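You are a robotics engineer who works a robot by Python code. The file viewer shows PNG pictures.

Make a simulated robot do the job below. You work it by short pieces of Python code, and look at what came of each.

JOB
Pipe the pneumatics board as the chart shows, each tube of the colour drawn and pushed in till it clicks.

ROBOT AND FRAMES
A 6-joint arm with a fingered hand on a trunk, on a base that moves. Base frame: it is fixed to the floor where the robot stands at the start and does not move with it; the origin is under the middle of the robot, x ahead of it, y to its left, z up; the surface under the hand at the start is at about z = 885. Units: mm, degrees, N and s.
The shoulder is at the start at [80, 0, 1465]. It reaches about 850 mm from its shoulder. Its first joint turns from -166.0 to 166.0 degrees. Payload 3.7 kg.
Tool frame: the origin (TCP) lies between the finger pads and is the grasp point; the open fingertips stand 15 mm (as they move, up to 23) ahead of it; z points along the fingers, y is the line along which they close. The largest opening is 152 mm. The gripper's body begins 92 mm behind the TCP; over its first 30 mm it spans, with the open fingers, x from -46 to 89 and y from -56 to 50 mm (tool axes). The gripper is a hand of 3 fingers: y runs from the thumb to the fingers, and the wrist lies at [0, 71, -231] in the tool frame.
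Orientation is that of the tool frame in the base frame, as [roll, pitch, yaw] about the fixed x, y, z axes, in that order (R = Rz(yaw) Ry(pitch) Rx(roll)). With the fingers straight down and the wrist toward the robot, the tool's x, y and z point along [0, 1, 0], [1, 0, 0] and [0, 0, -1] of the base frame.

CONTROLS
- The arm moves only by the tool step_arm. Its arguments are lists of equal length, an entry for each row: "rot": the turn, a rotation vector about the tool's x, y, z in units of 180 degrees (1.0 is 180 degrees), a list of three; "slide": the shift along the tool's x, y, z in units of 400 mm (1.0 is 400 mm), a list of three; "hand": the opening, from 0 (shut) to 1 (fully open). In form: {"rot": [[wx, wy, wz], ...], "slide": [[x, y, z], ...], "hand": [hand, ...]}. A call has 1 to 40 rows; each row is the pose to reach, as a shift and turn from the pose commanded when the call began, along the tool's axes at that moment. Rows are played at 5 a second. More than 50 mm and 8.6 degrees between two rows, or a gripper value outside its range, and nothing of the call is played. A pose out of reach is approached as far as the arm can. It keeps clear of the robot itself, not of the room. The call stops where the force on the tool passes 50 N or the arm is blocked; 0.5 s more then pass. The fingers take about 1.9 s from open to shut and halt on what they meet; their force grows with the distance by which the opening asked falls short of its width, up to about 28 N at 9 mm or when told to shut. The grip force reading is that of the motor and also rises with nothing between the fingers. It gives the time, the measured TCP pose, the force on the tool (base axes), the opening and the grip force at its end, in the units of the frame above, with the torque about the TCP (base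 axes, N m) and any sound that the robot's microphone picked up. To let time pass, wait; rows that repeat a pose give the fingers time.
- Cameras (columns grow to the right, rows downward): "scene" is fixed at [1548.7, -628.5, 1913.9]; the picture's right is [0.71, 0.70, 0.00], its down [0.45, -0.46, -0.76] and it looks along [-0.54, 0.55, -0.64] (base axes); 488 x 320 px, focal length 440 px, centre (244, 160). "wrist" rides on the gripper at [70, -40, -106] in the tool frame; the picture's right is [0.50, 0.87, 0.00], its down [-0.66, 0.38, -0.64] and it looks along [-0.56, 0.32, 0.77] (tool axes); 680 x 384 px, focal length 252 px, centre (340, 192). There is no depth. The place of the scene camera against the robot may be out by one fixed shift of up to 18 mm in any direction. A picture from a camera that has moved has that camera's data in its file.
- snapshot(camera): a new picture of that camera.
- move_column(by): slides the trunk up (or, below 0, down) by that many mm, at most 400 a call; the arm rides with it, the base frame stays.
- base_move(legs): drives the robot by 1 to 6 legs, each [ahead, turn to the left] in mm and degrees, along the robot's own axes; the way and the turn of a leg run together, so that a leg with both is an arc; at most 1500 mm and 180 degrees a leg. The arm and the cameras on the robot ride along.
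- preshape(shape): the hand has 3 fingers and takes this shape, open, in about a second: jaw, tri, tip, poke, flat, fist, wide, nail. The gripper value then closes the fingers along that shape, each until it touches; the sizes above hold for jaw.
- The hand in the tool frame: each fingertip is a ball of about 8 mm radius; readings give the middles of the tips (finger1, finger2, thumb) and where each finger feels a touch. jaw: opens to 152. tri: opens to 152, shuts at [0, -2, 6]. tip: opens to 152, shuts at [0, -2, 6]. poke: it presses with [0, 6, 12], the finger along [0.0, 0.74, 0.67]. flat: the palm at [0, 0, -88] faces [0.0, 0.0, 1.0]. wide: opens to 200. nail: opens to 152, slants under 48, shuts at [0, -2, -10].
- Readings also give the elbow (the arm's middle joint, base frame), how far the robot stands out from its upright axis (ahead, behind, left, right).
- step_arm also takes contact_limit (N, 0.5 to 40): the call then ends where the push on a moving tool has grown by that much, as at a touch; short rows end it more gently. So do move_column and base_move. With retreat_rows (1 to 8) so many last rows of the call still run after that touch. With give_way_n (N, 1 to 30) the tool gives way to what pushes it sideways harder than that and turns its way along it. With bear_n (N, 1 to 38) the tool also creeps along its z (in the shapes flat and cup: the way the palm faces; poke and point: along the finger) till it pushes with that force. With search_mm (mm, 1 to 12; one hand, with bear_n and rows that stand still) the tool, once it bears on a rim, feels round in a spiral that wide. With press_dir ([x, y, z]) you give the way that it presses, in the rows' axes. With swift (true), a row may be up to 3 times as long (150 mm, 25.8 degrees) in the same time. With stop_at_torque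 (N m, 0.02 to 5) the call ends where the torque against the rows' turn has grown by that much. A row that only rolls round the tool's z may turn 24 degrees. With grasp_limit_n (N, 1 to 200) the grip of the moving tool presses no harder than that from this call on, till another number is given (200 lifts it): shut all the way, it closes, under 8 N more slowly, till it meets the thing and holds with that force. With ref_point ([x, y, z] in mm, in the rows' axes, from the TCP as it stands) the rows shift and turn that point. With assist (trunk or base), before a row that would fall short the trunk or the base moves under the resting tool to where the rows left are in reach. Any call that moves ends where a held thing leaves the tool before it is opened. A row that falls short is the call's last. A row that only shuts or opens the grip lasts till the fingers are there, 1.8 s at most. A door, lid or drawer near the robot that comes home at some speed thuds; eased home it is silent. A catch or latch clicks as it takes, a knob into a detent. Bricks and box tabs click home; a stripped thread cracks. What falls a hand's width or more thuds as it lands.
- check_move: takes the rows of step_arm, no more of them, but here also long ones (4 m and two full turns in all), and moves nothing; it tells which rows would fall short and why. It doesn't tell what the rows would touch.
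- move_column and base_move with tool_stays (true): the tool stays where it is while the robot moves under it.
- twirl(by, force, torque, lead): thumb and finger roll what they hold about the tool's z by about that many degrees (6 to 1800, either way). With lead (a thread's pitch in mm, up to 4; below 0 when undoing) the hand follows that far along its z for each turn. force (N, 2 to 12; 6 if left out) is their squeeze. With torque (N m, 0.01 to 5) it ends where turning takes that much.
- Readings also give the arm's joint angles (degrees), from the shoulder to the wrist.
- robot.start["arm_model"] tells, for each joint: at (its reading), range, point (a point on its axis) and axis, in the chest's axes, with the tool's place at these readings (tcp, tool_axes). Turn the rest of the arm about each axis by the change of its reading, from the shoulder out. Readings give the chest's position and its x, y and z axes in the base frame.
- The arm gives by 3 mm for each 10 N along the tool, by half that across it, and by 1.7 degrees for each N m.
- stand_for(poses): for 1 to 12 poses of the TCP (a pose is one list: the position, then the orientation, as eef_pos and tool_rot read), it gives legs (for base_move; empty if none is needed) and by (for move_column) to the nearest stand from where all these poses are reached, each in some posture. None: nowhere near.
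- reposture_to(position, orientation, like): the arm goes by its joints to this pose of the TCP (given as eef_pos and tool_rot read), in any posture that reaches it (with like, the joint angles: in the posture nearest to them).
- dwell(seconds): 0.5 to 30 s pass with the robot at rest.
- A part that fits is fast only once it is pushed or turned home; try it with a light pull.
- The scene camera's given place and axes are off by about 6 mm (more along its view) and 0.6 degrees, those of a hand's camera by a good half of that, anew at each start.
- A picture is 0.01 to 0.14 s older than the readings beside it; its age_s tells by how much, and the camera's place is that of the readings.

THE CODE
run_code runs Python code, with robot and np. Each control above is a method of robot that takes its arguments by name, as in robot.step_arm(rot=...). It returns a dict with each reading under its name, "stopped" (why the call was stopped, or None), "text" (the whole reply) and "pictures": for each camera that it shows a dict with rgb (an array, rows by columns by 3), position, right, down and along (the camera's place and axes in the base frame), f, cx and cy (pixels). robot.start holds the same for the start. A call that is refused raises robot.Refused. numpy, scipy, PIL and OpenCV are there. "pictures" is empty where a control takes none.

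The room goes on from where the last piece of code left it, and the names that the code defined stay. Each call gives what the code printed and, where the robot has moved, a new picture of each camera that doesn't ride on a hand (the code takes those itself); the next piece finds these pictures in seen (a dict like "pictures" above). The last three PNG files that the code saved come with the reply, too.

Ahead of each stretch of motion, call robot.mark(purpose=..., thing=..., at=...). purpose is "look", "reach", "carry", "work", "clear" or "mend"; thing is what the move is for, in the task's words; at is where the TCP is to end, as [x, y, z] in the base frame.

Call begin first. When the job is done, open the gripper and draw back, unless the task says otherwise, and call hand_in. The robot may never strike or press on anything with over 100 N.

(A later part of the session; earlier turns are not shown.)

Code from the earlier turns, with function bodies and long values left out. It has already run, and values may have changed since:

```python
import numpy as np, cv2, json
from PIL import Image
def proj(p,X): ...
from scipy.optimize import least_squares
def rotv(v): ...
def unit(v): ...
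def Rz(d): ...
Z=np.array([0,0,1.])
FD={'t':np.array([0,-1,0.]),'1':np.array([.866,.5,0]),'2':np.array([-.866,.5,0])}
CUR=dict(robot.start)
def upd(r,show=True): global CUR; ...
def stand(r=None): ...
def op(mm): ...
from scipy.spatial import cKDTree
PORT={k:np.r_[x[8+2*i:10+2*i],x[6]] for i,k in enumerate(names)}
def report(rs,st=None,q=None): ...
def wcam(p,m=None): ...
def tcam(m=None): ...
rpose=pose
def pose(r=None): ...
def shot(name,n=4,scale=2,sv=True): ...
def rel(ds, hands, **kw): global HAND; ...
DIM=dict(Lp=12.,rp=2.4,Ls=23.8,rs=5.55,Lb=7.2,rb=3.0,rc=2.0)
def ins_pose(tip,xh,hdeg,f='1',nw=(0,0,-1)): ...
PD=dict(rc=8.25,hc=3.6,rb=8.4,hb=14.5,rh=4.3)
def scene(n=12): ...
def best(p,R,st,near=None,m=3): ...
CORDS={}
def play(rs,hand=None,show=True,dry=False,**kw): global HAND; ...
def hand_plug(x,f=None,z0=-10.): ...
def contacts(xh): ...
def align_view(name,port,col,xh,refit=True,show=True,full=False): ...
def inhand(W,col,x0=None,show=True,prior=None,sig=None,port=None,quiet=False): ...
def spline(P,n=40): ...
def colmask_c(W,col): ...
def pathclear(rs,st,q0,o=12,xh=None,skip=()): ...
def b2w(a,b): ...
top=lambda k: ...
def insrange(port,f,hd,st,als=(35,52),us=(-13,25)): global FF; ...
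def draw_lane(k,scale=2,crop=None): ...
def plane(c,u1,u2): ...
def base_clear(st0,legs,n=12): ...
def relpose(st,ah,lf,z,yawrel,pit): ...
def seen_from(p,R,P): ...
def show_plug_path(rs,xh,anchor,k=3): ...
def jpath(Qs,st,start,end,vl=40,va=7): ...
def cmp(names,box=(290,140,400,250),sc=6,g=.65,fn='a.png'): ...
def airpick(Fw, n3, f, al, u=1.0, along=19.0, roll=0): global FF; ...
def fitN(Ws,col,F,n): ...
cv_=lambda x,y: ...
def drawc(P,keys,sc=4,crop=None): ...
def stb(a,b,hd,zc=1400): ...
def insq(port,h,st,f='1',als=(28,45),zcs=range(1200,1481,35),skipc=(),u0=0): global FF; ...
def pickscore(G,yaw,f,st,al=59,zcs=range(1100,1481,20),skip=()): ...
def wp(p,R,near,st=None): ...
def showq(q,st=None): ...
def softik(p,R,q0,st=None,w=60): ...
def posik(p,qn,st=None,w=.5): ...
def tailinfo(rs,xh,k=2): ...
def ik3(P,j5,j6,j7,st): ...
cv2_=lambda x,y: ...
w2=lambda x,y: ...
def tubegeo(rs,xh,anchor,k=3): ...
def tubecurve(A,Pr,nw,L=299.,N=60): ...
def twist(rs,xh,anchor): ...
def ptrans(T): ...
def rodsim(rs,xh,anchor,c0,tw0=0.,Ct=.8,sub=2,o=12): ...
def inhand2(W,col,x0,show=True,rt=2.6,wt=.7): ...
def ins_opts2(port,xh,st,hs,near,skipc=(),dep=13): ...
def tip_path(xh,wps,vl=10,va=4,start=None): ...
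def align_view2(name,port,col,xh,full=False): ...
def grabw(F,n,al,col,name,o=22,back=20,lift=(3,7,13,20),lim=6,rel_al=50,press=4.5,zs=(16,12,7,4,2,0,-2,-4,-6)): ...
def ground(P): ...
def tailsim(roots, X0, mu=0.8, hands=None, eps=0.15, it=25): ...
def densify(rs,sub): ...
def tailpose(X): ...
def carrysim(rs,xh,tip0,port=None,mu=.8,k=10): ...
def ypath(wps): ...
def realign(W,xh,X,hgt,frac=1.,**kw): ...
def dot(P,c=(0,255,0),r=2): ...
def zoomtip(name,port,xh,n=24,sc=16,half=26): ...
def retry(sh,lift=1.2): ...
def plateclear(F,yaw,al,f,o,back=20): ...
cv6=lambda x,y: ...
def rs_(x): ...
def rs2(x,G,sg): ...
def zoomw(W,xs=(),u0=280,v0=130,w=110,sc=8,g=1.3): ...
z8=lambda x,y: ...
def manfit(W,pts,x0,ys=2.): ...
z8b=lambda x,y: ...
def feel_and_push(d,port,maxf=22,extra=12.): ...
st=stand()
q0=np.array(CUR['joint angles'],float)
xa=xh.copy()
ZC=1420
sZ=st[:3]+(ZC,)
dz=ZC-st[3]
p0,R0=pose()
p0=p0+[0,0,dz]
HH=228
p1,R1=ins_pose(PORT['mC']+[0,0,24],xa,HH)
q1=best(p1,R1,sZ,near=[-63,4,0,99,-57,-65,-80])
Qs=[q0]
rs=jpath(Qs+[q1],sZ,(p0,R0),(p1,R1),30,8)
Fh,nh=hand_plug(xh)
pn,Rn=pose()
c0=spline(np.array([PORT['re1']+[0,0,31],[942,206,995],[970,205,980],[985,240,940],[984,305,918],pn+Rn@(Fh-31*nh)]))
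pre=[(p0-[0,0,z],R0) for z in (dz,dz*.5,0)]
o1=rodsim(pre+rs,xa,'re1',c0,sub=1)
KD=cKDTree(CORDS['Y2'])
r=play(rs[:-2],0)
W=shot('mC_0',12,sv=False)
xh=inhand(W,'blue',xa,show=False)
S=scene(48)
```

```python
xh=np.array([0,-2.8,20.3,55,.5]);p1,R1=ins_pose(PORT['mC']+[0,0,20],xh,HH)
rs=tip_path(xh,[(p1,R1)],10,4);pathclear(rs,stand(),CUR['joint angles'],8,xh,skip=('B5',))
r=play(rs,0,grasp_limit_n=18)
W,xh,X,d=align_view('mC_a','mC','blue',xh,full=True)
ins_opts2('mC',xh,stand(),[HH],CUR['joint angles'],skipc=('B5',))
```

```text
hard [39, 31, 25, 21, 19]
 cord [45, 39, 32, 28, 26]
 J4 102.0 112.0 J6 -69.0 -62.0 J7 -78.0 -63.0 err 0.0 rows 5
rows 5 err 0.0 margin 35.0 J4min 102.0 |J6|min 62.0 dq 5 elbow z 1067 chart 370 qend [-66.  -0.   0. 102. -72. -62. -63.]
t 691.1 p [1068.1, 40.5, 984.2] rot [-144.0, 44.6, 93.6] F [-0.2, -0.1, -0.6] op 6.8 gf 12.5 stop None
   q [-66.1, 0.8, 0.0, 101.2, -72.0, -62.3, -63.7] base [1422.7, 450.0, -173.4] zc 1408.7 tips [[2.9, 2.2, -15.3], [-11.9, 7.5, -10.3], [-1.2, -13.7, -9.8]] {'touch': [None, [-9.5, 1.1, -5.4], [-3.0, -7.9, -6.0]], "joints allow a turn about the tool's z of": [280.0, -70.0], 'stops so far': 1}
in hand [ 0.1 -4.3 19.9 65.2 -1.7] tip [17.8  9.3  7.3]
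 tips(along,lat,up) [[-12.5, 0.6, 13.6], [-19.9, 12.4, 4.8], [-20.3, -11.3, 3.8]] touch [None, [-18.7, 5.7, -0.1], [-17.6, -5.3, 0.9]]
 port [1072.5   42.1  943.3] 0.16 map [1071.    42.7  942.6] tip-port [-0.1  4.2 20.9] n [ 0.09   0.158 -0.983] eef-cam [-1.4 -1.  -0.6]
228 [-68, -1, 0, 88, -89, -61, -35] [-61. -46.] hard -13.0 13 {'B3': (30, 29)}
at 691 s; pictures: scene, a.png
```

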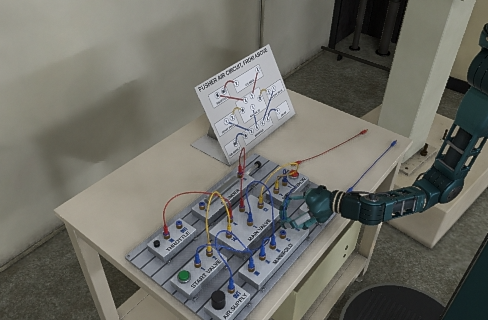

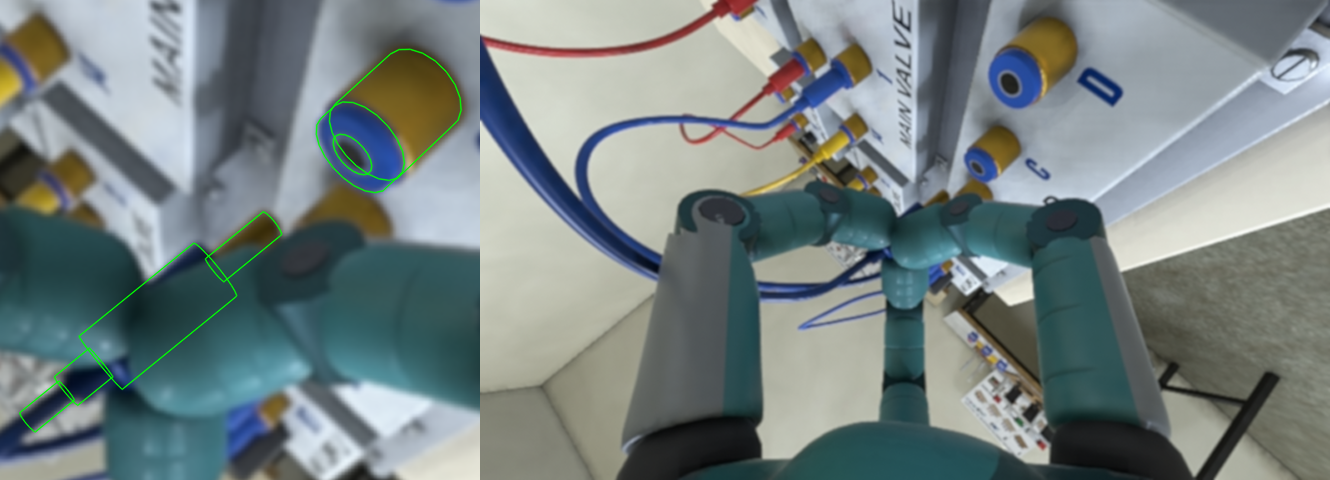

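```python
realign(W,xh,X,5,0.)
W,xh,X2,d=align_view('mC_b','mC','blue',xh)
Image.fromarray(zoomw(W,[xh],u0=295,v0=110,w=115)).save('b.png')
```

```text
rows 4 err 0.0 margin 46.0 J4min 98.0 |J6|min 62.0 dq 2 elbow z 1068 chart 365 qend [-67.   1.   0.  98. -74. -62. -60.]
t 692.3 p [1069.3, 33.3, 969.0] rot [-143.9, 44.7, 93.6] F [0.2, 1.0, 0.0] op 5.8 gf 12.8 stop None
   q [-66.4, 1.5, 0.0, 97.0, -73.8, -61.6, -59.8] base [1422.7, 450.0, -173.4] zc 1408.7 tips [[2.8, 2.3, -15.2], [-11.9, 5.9, -9.4], [0.0, -12.9, -9.3]] {'touch': [[-2.4, -2.3, -8.6], [-9.2, 0.4, -5.0], [-3.3, -8.1, -6.2]], "joints allow a turn about the tool's z of": [280.0, -70.0], 'stops so far': 1}
in hand [-0.1 -4.6 19.9 66.2 -1.2] tip [17.9  9.6  7.1]
 tips(along,lat,up) [[-12.3, 0.8, 13.6], [-20.2, 11.1, 3.9], [-18.9, -11.1, 4.2]] touch [[-15.9, -0.7, 4.9], [-18.7, 5.0, -0.3], [-18.2, -5.3, 1.2]]
 port [1070.4   42.1  943.4] 0.12 map [1071.    42.7  942.6] tip-port [ 0.3 -1.4  4.6] n [ 0.108  0.163 -0.981] eef-cam [ 1.9 -2.4  0.3]
at 692 s; pictures: scene, a.png, b.png
```

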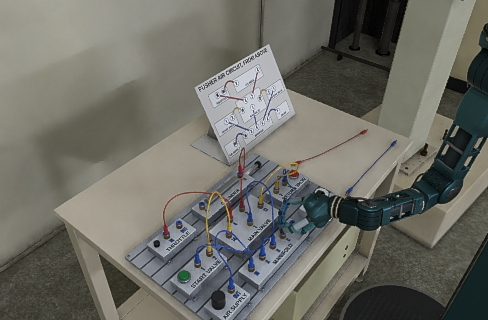

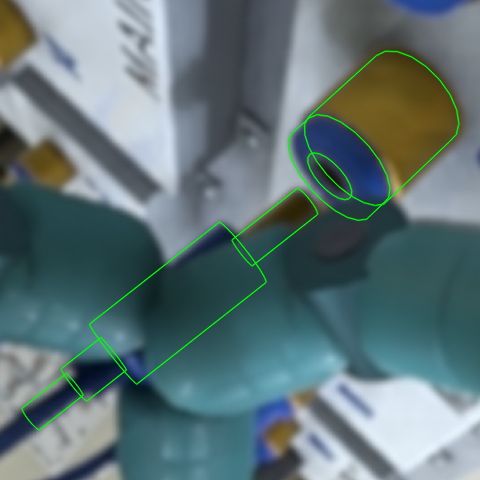

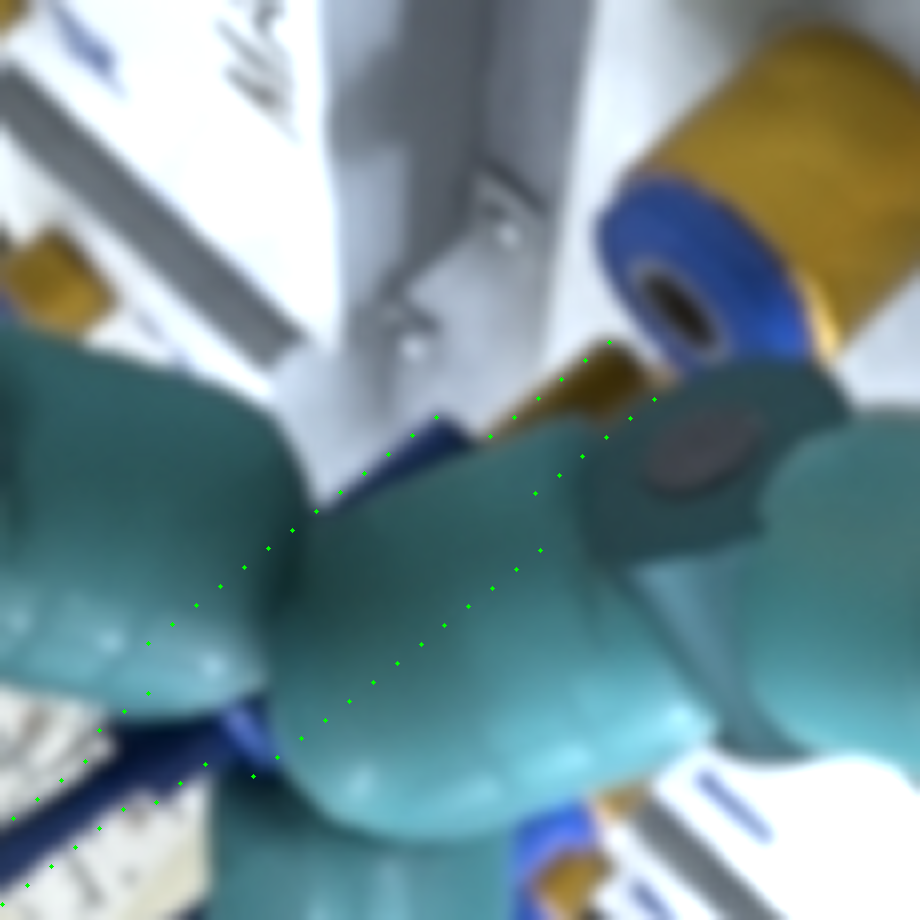

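```python
robot.mark(purpose='work',thing='tube end into manifold port C',at=(pose()[0]+[3,6,-17]).tolist())
z0=pose()[0][2]
r=rel([[-.2,1.5,-1.5],[-.2,1.6,-3.5],[0,1.9,-5.5],[.4,2.4,-7],[1.2,3.6,-8],[2.2,5,-8.8],[3.2,6.5,-9.5]],[0]*7,contact_limit=4)
print('down',z0-pose()[0][2],z0-rpose(CUR)[0][2])
W,x_,X3,d=align_view('mC_c','mC','blue',xh)
Image.fromarray(zoomw(W,[xh],u0=295,v0=110,w=115)).save('b.png')
```

```text
t 693.6 p [1067.8, 37.1, 965.9] rot [-144.2, 44.7, 93.6] F [1.1, -0.5, 1.0] op 4.6 gf 15.1 stop stopped in row 4: the force on the tool changed by as much as was asked; the commanded pose now lies on the row's line, as far along as the tool got
   q [-66.4, 1.3, 0.0, 96.6, -74.1, -61.4, -59.1] base [1422.7, 450.0, -173.4] zc 1408.7 tips [[1.9, 0.8, -15.1], [-11.9, 5.9, -9.4], [0.0, -12.9, -9.3]] {'touch': [None, [-8.9, 0.6, -5.5], [-3.3, -8.7, -5.5]], "joints allow a turn about the tool's z of": [280.0, -70.0], 'stops so far': 1, 'stopped in row 4': "the force on the tool changed by as much as was asked; the commanded pose now lies on the row's line, as far along as the tool got"}
down 4.517758511843795 2.8357494293832133
in hand [-0.  -4.5 19.7 64.5 -0.6] tip [17.2  9.5  7.7]
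 tips(along,lat,up) [[-13.7, -0.2, 13.0], [-19.8, 11.1, 3.8], [-18.7, -11.1, 4.1]] touch [None, [-18.1, 5.0, 0.3], [-17.9, -5.8, 0.4]]
 port [1071.1   42.8  941.9] 0.15 map [1071.    42.7  942.6] tip-port [ 0.2 -1.2  1.8] n [ 0.096  0.136 -0.986] eef-cam [-0.6 -0.4  1.7]
at 694 s; pictures: scene, a.png, b.png
```

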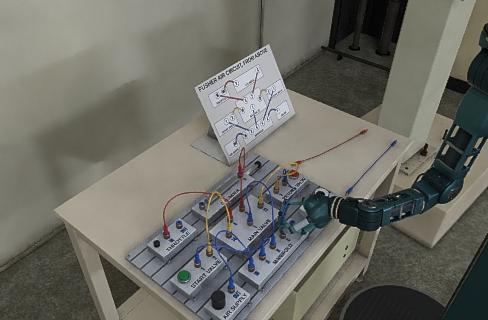

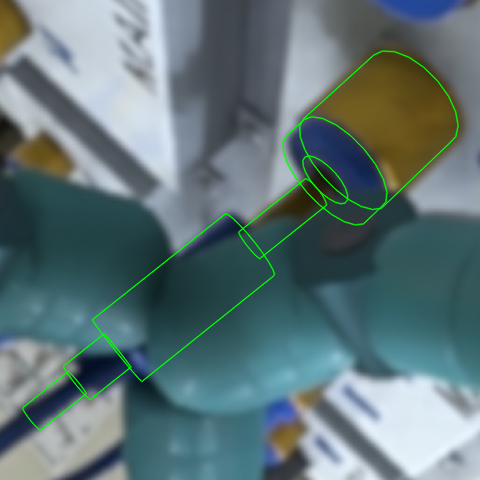

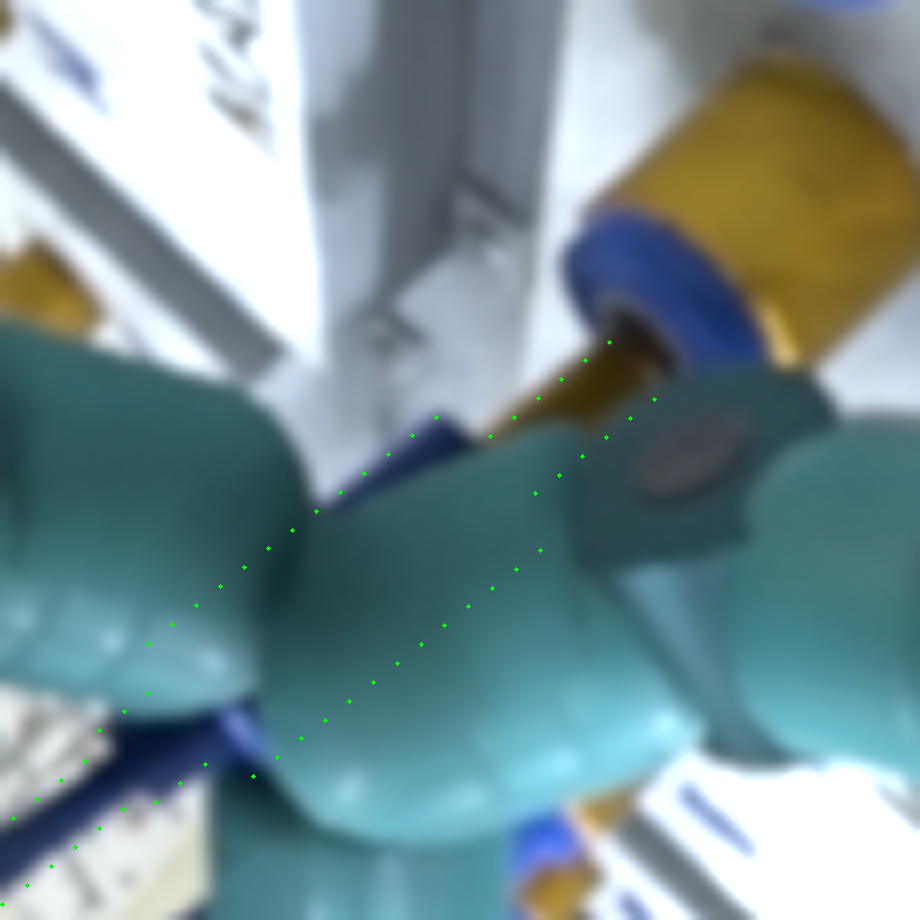

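```python
cam=tcam();d_=FD['1'];e_=np.cross(Z,d_);zz=lambda x,y:(295+(x+.5)/8-.5,110+(y+.5)/8-.5)
for lat in (-7,-9,-11):
    so=least_squares(lambda x:proj(cam,d_*x[0]+e_*lat+Z*x[1])-np.array(zz(690,460)),[25,-19]);K=W['tp']+W['tR']@(d_*so.x[0]+Z*so.x[1]);v=K-X3
    print(lat,so.x.round(1),'from port',v.round(1),'gap to collar',round(np.hypot(np.hypot(*v[:2])-8.3,max(v[2],0))-9.5,1),'over block',round(K[2]-9.5-924,1))
Fh,nh=hand_plug(x_);tip=W['tp']+W['tR']@(Fh+nh*12);cw=wcam(W);ray_=unit(tip-cw['position']);print(ray_)
for z_ in (1.8,1,.5,0): print(z_,(tip+ray_*((X3[2]+z_-tip[2])/ray_[2])-X3).round(1))
```

```text
-7 [ 24.3 -14.3] from port [14.4 13.9 10.6] gap to collar 6.3 over block 19.0
-9 [ 24.8 -17.2] from port [16.1 15.9 11.9] gap to collar 9.1 over block 20.3
-11 [ 25.3 -20.1] from port [17.9 17.9 13.2] gap to collar 12.0 over block 21.6
[-0.13586546 -0.91984577 -0.36800046]
1.8 [ 0.2 -1.3  1.8]
1 [-0.1 -3.3  1. ]
0.5 [-0.3 -4.5  0.5]
0 [-0.5 -5.8  0. ]
at 694 s; pictures: none, as the robot has not moved
```

```python
z0=pose()[0][2]
r=rel([[0,0,1.2],[.3,2.8,1.2],[.3,2.8,1.2],[.3,2.8,-1],[.5,3.1,-3],[1,3.8,-5],[1.8,5,-7],[2.6,6.2,-9],[3.2,7.2,-11]],[0]*9,contact_limit=4)
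print('down',z0-pose()[0][2],z0-rpose(CUR)[0][2])
W,x_,X3,d=align_view('mC_d','mC','blue',xh)
Image.fromarray(zoomw(W,[xh],u0=295,v0=110,w=115)).save('b.png')
```

```text
t 695.7 p [1068.6, 41.1, 959.7] rot [-144.2, 44.5, 93.4] F [0.6, 0.5, -3.7] op 3.3 gf 18.1 stop stopped in row 8: the force on the tool changed by as much as was asked; the commanded pose now lies on the row's line, as far along as the tool got
   q [-66.2, 0.7, 0.0, 96.2, -74.5, -60.9, -58.2] base [1422.7, 450.0, -173.4] zc 1408.6 tips [[1.9, 0.8, -15.1], [-10.4, 6.9, -9.8], [-0.2, -12.2, -8.5]] {'touch': [None, [-9.1, 0.5, -4.7], [-2.8, -7.6, -6.1]], "joints allow a turn about the tool's z of": [280.0, -70.0], 'stops so far': 1, 'stopped in row 8': "the force on the tool changed by as much as was asked; the commanded pose now lies on the row's line, as far along as the tool got"}
down 5.62169889360689 4.5179909175393504
in hand [ 0.2 -4.8 19.4 68.  -0.4] tip [17.6 10.1  6.2]
 tips(along,lat,up) [[-12.9, -0.4, 12.9], [-18.1, 11.0, 5.2], [-18.1, -10.7, 3.7]] touch [None, [-18.0, 4.8, -0.3], [-17.2, -5.4, 1.5]]
 port [1072.3   42.1  942.3] 0.13 map [1071.    42.7  942.6] tip-port [ 1.6  3.7 -3.9] n [ 0.14   0.182 -0.973] eef-cam [-1.   0.3  1.1]
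at 696 s; pictures: scene, a.png, b.png
```

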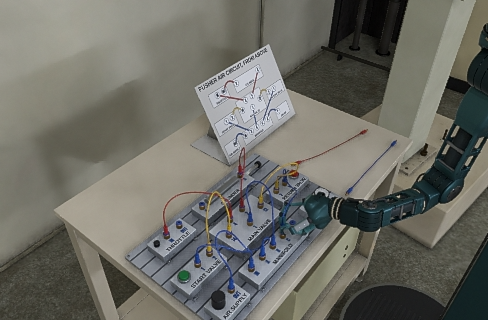

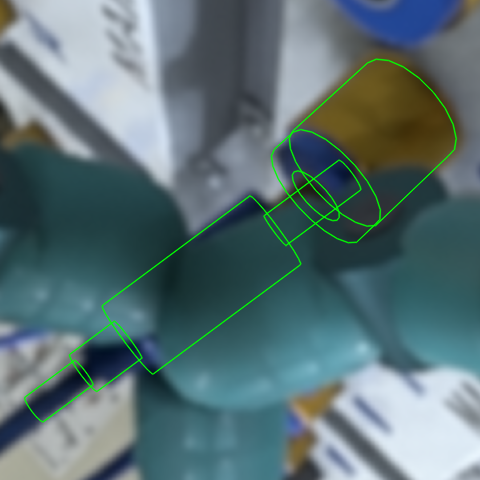

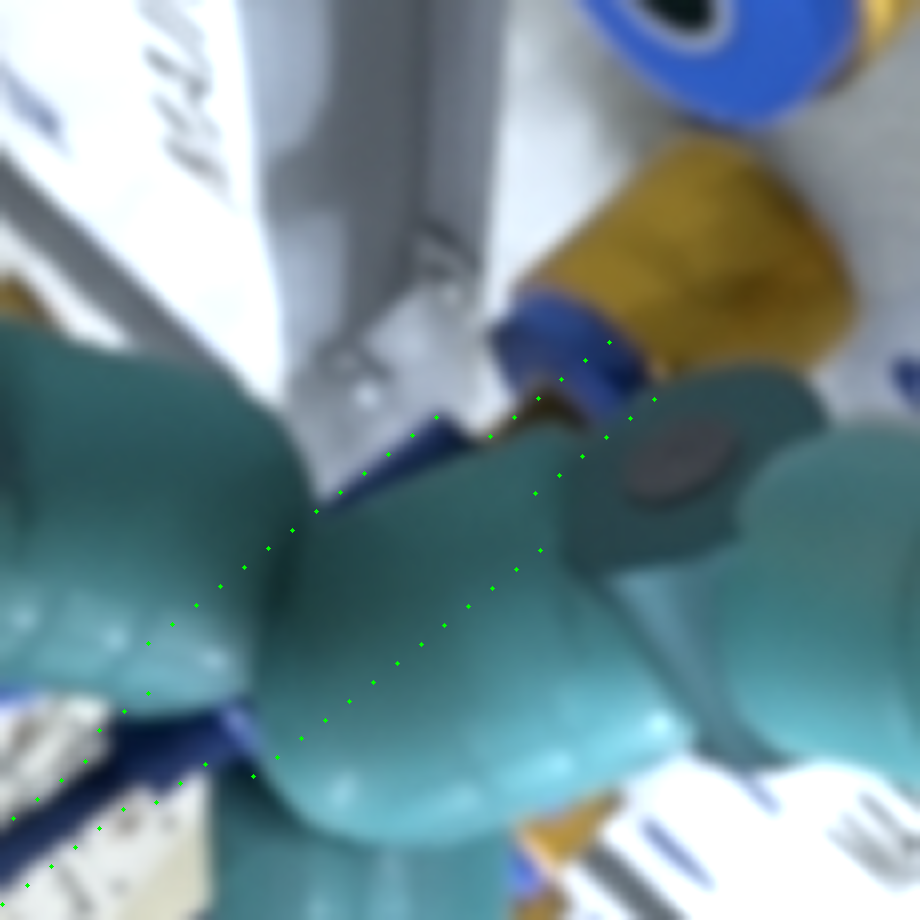

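```python
p0,R0=pose();mid=np.mean([t for t in r['touch'][1:]],0);Pp=p0+R0@mid;print(mid,Pp,Pp-PORT['mC'],W['tp']+W['tR']@mid-X3)
off=(Pp-PORT['mC'])[:2]*.5+(W['tp']+W['tR']@mid-X3)[:2]*.5;print(off)
h_=Rz(HH)@[1,0,0];lat=np.cross(Z,h_);rs=[]
for s in (.25,.5,.75,1):
    R_=rotv(lat*np.radians(13*s))@R0;P_=Pp+np.r_[-off*s,-.8*s];rs.append((P_-R_@mid,R_))
print(R0[:,2],rs[-1][1][:,2]);pathclear(rs+[(rs[-1][0]-[0,0,8],rs[-1][1])],stand(),CUR['joint angles'],4,skip=('B5',));report(rs)
```

```text
[-5.95 -3.55 -5.4 ] [1069.83653488   41.08129227  967.37120112] [-1.15084323 -1.61807772 24.78708774] [-2.43799671 -1.02971206 25.06691983]
[-1.79441997 -1.32389489]
[-0.5496424  -0.60362017 -0.57752569] [-0.44871191 -0.49152549 -0.74636473]
 hard [8, 9, 10, 11, 4]
 cord [26, 26, 26, 25, 25]
 J4 98.0 101.0 J6 -69.0 -63.0 J7 -79.0 -64.0 err 0.0 rows 5
rows 4 err 0.0 margin 46.0 J4min 98.0 |J6|min 63.0 dq 5 elbow z 1068 chart 358 qend [-65.   4.   0. 101. -60. -69. -79.]
at 696 s; pictures: none, as the robot has not moved
```

```python
r=play(rs,0,contact_limit=7)
W=shot('mC_e',12,sv=False);print(W['tp']+W['tR']@np.mean([t for t in r['touch'][1:]],0)-PORT['mC'])
Image.fromarray(zoomw(W,[[0,-3,20,43,0]],u0=285,v0=110,w=115)).save('a.png')
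```

```text
rows 4 err 0.0 margin 46.0 J4min 98.0 |J6|min 63.0 dq 5 elbow z 1068 chart 358 qend [-65.   4.   0. 101. -60. -69. -79.]
t 697.0 p [1070.1, 40.2, 960.7] rot [-155.2, 35.0, 86.3] F [-1.4, -3.0, -1.1] op 3.1 gf 18.2 stop None
   q [-64.4, 5.2, 0.0, 100.5, -59.9, -68.2, -79.4] base [1422.6, 450.0, -173.4] zc 1408.7 tips [[0.6, 1.2, -14.8], [-11.6, 6.8, -7.6], [0.6, -12.1, -7.6]] {'touch': [None, [-9.5, 1.2, -3.6], [-3.4, -7.5, -5.2]], "joints allow a turn about the tool's z of": [270.0, -60.0], 'stops so far': 1}
[-2.23017211 -4.0213539  26.09586706]
at 697 s; pictures: scene, a.png
```

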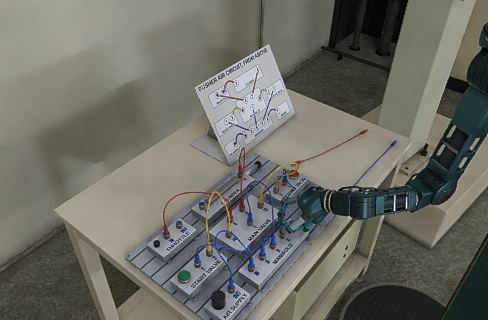

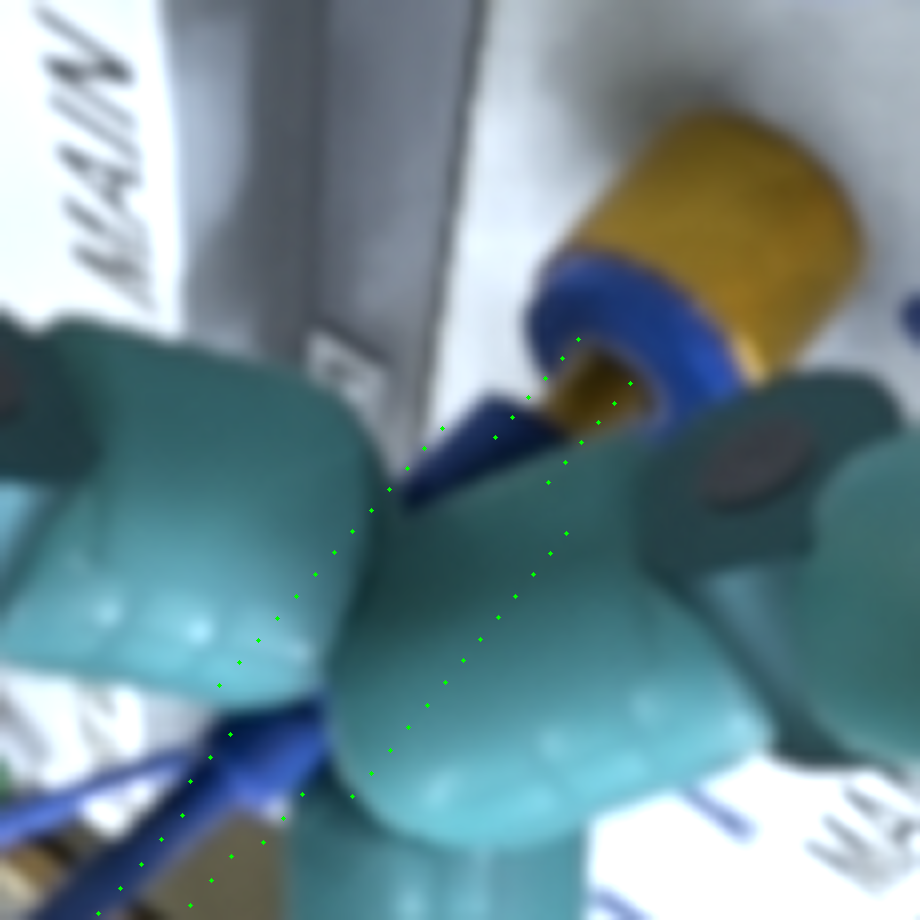

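```python
import inspect
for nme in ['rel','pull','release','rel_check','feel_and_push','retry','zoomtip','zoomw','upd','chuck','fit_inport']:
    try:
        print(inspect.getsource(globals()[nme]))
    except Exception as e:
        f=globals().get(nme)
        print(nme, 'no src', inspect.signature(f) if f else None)
print(pose(), op(), stand())
```

```text
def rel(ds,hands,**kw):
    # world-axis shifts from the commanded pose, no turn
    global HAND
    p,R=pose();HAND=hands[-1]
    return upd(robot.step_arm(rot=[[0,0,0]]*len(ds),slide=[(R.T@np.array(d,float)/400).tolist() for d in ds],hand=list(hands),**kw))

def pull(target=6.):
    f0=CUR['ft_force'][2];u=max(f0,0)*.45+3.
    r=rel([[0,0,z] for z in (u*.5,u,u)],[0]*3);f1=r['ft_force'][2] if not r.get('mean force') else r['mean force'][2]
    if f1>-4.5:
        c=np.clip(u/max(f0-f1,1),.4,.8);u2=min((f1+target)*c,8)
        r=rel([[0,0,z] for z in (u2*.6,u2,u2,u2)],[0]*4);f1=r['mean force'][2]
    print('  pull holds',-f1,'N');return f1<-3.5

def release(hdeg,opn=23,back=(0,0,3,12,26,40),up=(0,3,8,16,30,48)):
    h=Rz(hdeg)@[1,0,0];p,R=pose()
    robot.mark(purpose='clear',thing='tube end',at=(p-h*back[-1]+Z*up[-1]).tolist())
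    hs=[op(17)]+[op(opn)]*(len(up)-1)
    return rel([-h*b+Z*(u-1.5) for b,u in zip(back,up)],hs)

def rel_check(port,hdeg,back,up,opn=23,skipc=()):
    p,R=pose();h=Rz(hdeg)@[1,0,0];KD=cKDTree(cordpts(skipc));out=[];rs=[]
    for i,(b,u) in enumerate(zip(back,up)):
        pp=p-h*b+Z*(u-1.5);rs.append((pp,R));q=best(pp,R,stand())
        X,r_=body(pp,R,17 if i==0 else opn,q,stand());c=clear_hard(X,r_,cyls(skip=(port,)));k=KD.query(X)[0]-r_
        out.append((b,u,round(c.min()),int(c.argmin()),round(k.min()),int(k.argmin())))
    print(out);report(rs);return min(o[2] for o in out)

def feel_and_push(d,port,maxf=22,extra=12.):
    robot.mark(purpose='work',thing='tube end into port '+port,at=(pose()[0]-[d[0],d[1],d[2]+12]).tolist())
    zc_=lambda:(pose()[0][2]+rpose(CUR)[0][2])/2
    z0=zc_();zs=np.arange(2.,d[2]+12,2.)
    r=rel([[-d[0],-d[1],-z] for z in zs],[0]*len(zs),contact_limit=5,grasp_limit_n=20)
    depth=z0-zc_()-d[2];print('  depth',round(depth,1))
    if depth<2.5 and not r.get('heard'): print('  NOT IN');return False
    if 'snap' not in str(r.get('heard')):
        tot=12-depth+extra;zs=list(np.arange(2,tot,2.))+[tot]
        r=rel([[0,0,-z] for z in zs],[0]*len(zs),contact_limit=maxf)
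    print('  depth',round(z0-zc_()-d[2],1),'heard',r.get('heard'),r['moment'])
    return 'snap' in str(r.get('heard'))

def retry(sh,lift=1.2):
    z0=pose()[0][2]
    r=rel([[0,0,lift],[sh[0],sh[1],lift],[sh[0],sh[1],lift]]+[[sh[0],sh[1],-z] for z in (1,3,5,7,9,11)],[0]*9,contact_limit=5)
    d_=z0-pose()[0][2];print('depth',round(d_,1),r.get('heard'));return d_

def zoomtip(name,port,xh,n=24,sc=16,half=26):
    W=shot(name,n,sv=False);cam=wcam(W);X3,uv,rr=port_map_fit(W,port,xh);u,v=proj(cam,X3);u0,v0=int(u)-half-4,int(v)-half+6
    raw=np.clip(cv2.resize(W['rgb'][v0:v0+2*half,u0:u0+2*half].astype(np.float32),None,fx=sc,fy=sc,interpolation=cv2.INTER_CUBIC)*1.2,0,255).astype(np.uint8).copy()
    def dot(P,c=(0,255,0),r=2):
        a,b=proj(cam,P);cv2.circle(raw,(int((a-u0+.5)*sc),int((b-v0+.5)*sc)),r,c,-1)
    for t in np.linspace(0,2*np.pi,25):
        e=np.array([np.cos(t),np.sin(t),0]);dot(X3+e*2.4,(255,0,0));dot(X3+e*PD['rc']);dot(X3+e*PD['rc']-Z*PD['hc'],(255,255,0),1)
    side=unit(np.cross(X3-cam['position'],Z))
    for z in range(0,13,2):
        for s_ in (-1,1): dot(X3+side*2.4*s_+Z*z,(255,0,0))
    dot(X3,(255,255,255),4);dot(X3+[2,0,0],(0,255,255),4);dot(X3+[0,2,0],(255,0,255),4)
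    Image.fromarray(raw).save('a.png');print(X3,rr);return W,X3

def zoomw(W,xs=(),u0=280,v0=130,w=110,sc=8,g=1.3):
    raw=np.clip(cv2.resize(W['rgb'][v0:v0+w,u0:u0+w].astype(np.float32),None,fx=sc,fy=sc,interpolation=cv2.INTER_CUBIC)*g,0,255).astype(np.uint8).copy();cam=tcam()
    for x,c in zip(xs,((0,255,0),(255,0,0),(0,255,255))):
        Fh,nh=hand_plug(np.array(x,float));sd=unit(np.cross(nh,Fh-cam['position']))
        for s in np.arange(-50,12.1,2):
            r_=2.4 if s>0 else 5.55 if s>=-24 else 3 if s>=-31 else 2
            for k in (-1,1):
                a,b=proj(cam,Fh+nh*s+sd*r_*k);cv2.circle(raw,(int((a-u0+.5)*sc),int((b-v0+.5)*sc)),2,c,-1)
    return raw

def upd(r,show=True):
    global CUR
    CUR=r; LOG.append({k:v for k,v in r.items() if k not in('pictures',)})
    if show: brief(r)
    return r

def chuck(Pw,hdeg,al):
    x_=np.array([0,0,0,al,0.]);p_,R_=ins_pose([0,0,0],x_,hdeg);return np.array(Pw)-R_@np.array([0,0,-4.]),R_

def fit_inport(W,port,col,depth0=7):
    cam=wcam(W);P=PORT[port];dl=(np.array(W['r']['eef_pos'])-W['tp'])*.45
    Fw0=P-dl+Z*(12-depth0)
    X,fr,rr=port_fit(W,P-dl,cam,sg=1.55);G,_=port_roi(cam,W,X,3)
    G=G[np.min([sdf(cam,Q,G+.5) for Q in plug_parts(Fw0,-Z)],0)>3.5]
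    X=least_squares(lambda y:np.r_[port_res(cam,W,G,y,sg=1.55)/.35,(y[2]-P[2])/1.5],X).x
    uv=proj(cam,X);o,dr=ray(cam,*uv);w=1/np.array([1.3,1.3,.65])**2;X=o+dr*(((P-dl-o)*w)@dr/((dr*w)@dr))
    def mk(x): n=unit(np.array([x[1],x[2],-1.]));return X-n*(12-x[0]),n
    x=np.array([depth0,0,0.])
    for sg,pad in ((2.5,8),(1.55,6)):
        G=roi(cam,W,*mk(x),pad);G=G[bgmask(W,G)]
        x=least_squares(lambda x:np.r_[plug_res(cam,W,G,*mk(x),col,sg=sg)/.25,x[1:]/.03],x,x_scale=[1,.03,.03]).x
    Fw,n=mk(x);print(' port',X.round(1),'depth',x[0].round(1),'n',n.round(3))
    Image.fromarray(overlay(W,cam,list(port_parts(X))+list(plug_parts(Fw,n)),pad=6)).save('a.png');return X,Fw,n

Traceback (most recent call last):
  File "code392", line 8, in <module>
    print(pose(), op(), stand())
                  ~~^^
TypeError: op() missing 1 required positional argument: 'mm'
at 697 s; pictures: none, as the robot has not moved
```

```python
print(pose()[0], CUR['ft_force'])
robot.mark(purpose='work',thing='blue tube end into port mC',at=(pose()[0]-[0.4,0.6,10]).tolist())
zs=np.arange(2,17.1,2.)
r=rel([[-.4,-.6,-z] for z in zs],[0]*len(zs),contact_limit=22,grasp_limit_n=20)
print(r.get('heard'),r['text'][:900])
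```

```text
[1069.92643172   40.81869408  960.62172945] [-1.4, -3.0, -1.1]
t 699.1 p [1070.7, 40.5, 957.6] rot [-154.3, 36.3, 86.8] F [-3.3, -0.3, 20.6] op 0.1 gf 20.2 stop None
   q [-64.5, 5.0, 0.0, 98.9, -61.3, -66.8, -76.6] base [1422.7, 450.0, -173.4] zc 1408.8 tips [[-8.2, -3.8, -21.6], [-10.9, 6.2, -8.5], [-0.4, -12.6, -8.6]] {'touch': [[-13.6, -6.8, -15.8], [-9.2, 0.6, -4.8], [-2.4, -8.2, -4.7]], "joints allow a turn about the tool's z of": [270.0, -60.0], 'stops so far': 1}
None clock: 699.1
eef_pos: [1070.7, 40.5, 957.6]
tool_rot: [-154.3, 36.3, 86.8]
ft_force: [-3.3, -0.3, 20.6]
moment: [-0.07, 0.1, -0.01]
opening: 0.1
gripper_force: 20.2
shape: nail
fingertips: [[-8.2, -3.8, -21.6], [-10.9, 6.2, -8.5], [-0.4, -12.6, -8.6]]
touch: [[-13.6, -6.8, -15.8], [-9.2, 0.6, -4.8], [-2.4, -8.2, -4.7]]
joint angles: [-64.5, 5.0, 0.0, 98.9, -61.3, -66.8, -76.6]
elbow: [1326.5, 380.6, 1073.2]
joints allow a turn about the tool's z of: [270.0, -60.0]
trunk travel left (down, up): [-769.0, 71.0]
robot x, y, heading: [1422.7, 450.0, -173.4]
stands out: [439.0, 268.0, 416.0, 304.0]
chest position: [1426.7, 454.0, 1408.8]
chest axes: [[-0.9942, -0.1074, 0.0013], [0.1074, -0.9942, 0.0015], [0.0012, 0.0016, 1.0]]
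stops so far: 1
at 699 s; pictures: scene
```

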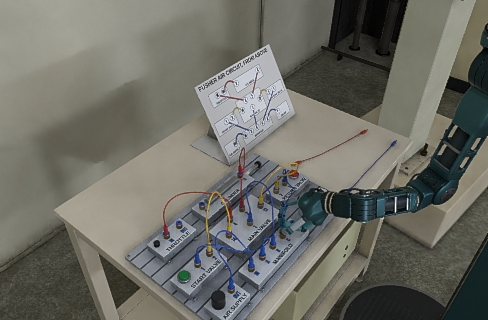

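```python
W=shot('mCa',24,sv=False)
Image.fromarray(zoomw(W,u0=270,v0=120,w=130,sc=7)).save('a.png')
Image.fromarray(np.clip(W['rgb'].astype(float)*1.2,0,255).astype(np.uint8)).resize((1360,768)).save('b.png')
print(W['r']['ft_force'],W['r']['eef_pos'],W['r']['fingertips'],W['r'].get('touch'), pose()[0])
```

```text
[-3.3, -0.3, 20.6] [1070.7, 40.5, 957.6] [[-8.2, -3.8, -21.6], [-10.9, 6.2, -8.5], [-0.4, -12.6, -8.6]] [[-13.6, -6.8, -15.8], [-9.2, 0.6, -4.8], [-2.4, -8.2, -4.7]] [1071.40538995   41.30367767  957.05197823]
at 699 s; pictures: a.png, b.png
```

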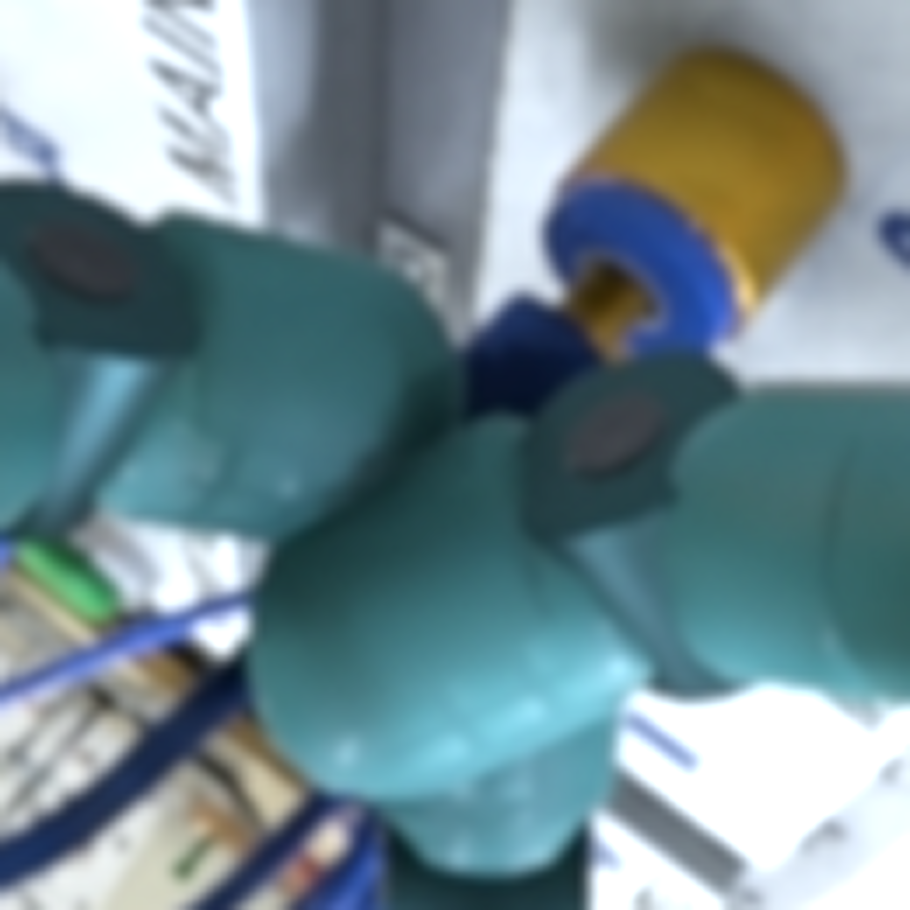

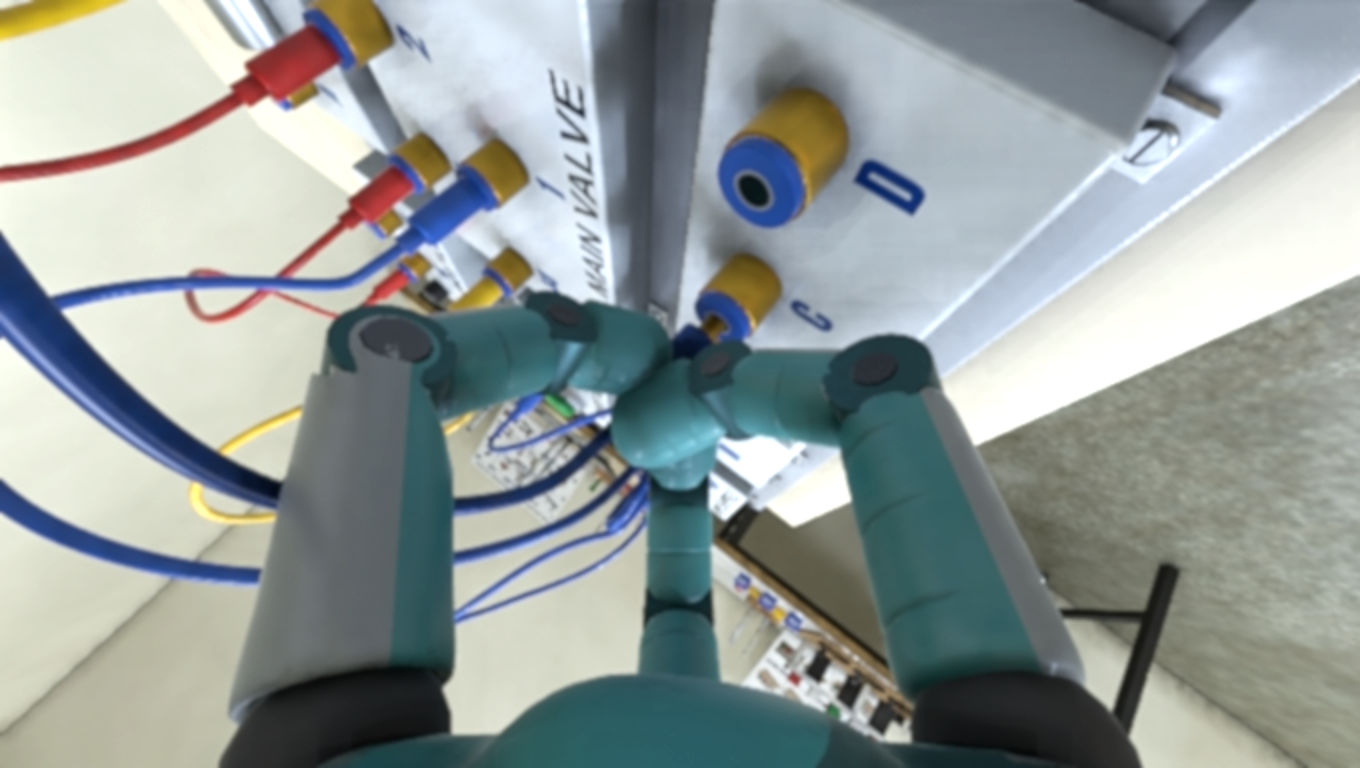

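```python
p,R=rpose(CUR)
print(p,R.round(2))
for t in CUR['fingertips']: print('tip',(p+R@np.array(t)).round(1))
for t in CUR['touch']: print('touch',(p+R@np.array(t)).round(1))
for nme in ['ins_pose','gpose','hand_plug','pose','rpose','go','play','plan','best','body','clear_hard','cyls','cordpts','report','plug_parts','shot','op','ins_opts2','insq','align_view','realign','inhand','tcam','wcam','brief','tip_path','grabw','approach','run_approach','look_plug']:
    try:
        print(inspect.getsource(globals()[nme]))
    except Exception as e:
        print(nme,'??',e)
print(PD)
```

```text
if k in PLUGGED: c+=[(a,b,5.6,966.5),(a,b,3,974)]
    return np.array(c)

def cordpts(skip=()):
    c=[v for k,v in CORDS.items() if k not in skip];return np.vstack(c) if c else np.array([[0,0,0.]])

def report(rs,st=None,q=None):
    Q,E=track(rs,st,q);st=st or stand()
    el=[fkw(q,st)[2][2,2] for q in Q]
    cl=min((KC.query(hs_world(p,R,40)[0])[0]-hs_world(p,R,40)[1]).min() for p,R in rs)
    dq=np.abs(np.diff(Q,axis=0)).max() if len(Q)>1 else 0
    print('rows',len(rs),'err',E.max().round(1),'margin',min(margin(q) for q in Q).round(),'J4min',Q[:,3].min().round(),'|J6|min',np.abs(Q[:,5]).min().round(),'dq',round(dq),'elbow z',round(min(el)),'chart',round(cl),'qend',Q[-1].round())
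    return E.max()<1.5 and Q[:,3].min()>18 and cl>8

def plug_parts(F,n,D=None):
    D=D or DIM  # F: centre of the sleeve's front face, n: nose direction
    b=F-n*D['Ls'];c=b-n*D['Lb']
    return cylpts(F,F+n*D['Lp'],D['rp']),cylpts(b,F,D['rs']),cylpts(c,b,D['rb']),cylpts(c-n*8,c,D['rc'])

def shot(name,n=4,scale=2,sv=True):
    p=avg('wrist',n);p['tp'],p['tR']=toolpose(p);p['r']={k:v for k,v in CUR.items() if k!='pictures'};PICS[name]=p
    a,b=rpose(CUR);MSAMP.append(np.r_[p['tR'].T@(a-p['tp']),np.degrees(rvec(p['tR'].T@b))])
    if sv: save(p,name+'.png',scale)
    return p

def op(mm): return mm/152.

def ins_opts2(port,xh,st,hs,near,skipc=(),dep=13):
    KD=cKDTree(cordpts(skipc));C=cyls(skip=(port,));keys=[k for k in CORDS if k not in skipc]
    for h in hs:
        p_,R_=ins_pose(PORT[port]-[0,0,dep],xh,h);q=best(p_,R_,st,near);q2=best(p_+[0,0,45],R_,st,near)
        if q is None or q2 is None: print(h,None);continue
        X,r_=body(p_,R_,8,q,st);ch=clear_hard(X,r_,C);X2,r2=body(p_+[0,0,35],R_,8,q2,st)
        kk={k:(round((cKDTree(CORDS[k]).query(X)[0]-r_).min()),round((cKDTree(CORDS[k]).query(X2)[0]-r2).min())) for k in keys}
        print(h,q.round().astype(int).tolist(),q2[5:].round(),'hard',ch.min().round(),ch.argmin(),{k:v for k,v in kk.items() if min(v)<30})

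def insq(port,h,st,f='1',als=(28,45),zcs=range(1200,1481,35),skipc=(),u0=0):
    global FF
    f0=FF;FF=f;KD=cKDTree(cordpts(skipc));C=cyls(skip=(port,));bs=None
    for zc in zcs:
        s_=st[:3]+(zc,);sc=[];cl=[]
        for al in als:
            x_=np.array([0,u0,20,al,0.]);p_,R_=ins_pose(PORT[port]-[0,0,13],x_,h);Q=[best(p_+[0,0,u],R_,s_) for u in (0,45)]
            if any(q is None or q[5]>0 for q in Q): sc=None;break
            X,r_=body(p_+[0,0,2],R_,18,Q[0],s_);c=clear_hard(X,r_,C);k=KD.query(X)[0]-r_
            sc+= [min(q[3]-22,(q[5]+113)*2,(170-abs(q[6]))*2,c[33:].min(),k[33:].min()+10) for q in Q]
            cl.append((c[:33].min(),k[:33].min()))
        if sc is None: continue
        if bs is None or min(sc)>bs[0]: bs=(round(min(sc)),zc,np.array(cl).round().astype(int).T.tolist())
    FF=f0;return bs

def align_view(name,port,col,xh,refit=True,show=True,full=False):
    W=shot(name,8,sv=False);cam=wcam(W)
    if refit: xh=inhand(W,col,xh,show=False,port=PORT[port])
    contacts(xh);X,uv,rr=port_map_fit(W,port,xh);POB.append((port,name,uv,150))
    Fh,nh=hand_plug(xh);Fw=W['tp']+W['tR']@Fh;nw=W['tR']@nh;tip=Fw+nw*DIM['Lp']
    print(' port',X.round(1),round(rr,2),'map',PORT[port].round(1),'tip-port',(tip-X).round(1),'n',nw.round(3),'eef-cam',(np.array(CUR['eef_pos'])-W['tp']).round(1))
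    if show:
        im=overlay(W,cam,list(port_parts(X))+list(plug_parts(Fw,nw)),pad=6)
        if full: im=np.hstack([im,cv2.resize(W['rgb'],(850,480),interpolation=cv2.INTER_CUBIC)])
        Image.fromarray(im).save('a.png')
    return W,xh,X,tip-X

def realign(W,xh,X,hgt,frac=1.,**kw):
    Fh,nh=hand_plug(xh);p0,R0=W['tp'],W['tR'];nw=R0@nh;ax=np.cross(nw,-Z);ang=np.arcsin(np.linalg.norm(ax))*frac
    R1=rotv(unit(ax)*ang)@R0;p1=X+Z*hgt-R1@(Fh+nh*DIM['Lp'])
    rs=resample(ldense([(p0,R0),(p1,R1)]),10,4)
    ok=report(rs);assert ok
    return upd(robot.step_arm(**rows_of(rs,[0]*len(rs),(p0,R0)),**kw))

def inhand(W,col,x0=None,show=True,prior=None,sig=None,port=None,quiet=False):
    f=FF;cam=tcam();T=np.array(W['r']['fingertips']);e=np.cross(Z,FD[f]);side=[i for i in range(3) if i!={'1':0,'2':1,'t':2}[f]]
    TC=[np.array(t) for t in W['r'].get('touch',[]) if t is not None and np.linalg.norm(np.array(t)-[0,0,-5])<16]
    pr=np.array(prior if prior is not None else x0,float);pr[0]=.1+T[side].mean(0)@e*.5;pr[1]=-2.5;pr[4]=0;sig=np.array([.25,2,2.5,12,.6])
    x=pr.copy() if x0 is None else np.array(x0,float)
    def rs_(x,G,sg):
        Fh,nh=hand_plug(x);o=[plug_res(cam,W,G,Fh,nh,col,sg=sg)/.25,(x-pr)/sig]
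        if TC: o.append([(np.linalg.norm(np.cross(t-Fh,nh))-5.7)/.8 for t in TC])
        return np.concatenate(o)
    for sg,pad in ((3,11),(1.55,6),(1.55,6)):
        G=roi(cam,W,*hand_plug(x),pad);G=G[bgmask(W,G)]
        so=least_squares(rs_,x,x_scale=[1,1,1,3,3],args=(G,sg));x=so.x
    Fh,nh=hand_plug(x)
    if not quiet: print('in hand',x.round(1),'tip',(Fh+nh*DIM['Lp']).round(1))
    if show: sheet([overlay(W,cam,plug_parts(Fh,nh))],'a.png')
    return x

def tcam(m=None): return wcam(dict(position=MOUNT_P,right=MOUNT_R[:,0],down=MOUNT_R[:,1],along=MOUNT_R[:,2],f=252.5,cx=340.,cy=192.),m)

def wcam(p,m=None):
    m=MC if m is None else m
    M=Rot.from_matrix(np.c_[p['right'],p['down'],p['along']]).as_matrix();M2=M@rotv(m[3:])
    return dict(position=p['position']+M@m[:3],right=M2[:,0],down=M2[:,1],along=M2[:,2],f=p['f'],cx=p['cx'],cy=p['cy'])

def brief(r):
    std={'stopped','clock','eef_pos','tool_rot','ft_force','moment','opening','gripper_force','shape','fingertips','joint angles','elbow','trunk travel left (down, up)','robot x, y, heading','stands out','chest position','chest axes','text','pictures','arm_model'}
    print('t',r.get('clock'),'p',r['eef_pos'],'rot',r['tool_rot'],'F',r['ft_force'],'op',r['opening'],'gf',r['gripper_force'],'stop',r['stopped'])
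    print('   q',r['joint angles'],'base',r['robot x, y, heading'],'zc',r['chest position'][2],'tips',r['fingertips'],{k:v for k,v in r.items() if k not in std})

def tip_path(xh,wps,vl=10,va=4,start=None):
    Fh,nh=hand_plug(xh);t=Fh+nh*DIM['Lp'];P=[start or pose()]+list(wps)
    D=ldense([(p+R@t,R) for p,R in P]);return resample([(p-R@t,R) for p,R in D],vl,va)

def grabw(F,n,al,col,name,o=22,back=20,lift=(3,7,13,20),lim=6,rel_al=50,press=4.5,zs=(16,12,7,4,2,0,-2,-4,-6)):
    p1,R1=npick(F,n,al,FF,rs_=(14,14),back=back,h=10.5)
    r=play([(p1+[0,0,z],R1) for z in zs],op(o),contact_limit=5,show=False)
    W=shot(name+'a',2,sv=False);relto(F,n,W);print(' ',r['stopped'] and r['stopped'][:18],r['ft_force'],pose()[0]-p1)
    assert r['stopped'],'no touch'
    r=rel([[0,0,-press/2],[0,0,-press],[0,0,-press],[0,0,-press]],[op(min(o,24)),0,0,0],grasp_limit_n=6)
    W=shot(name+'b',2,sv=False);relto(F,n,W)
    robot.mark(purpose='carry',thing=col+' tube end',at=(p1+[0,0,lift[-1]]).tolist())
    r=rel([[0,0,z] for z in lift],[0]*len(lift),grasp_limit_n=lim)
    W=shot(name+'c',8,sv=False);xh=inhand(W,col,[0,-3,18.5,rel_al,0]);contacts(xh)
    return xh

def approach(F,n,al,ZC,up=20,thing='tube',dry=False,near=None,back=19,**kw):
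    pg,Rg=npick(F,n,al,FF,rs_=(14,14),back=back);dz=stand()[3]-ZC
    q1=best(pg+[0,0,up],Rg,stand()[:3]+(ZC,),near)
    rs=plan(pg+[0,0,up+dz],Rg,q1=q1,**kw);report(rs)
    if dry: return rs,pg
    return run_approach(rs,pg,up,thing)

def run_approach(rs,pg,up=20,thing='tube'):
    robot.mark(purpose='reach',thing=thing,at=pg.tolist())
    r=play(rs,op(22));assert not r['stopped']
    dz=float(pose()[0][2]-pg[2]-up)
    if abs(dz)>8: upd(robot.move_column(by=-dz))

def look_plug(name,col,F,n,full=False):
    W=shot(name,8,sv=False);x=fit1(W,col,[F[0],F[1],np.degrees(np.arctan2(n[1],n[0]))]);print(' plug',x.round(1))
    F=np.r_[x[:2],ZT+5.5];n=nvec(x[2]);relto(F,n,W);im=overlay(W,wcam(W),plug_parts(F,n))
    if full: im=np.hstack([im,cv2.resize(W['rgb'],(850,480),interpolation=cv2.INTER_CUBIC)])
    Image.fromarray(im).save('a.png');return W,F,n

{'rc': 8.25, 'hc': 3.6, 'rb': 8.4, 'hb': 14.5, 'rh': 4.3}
at 699 s; pictures: none, as the robot has not moved
```

```python
p,R=rpose(CUR)
print(p,R.round(2))
for t in CUR['fingertips']: print('tip',(p+R@np.array(t)).round(1))
for t in CUR['touch']: print('touch',(p+R@np.array(t)).round(1))
print(DIM,FD, xh)
```

```text
[1070.7   40.5  957.6] [[ 0.04  0.89 -0.46]
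 [ 0.8  -0.31 -0.51]
 [-0.59 -0.35 -0.73]]
tip [1077.    46.   979.5]
tip [1079.6   34.1  968.1]
tip [1063.5   48.4  968.5]
touch [1071.4   39.7  979.5]
touch [1073.    35.4  966.3]
touch [1065.5   43.5  965.3]
{'Lp': 12.0, 'rp': 2.4, 'Ls': 23.8, 'rs': 5.55, 'Lb': 7.2, 'rb': 3.0, 'rc': 2.0} {'t': array([ 0., -1.,  0.]), '1': array([0.866, 0.5  , 0.   ]), '2': array([-0.866,  0.5  ,  0.   ])} [-5.85650513e-02 -4.61104324e+00  1.99020944e+01  6.61782667e+01
 -1.15434479e+00]
at 699 s; pictures: none, as the robot has not moved
```

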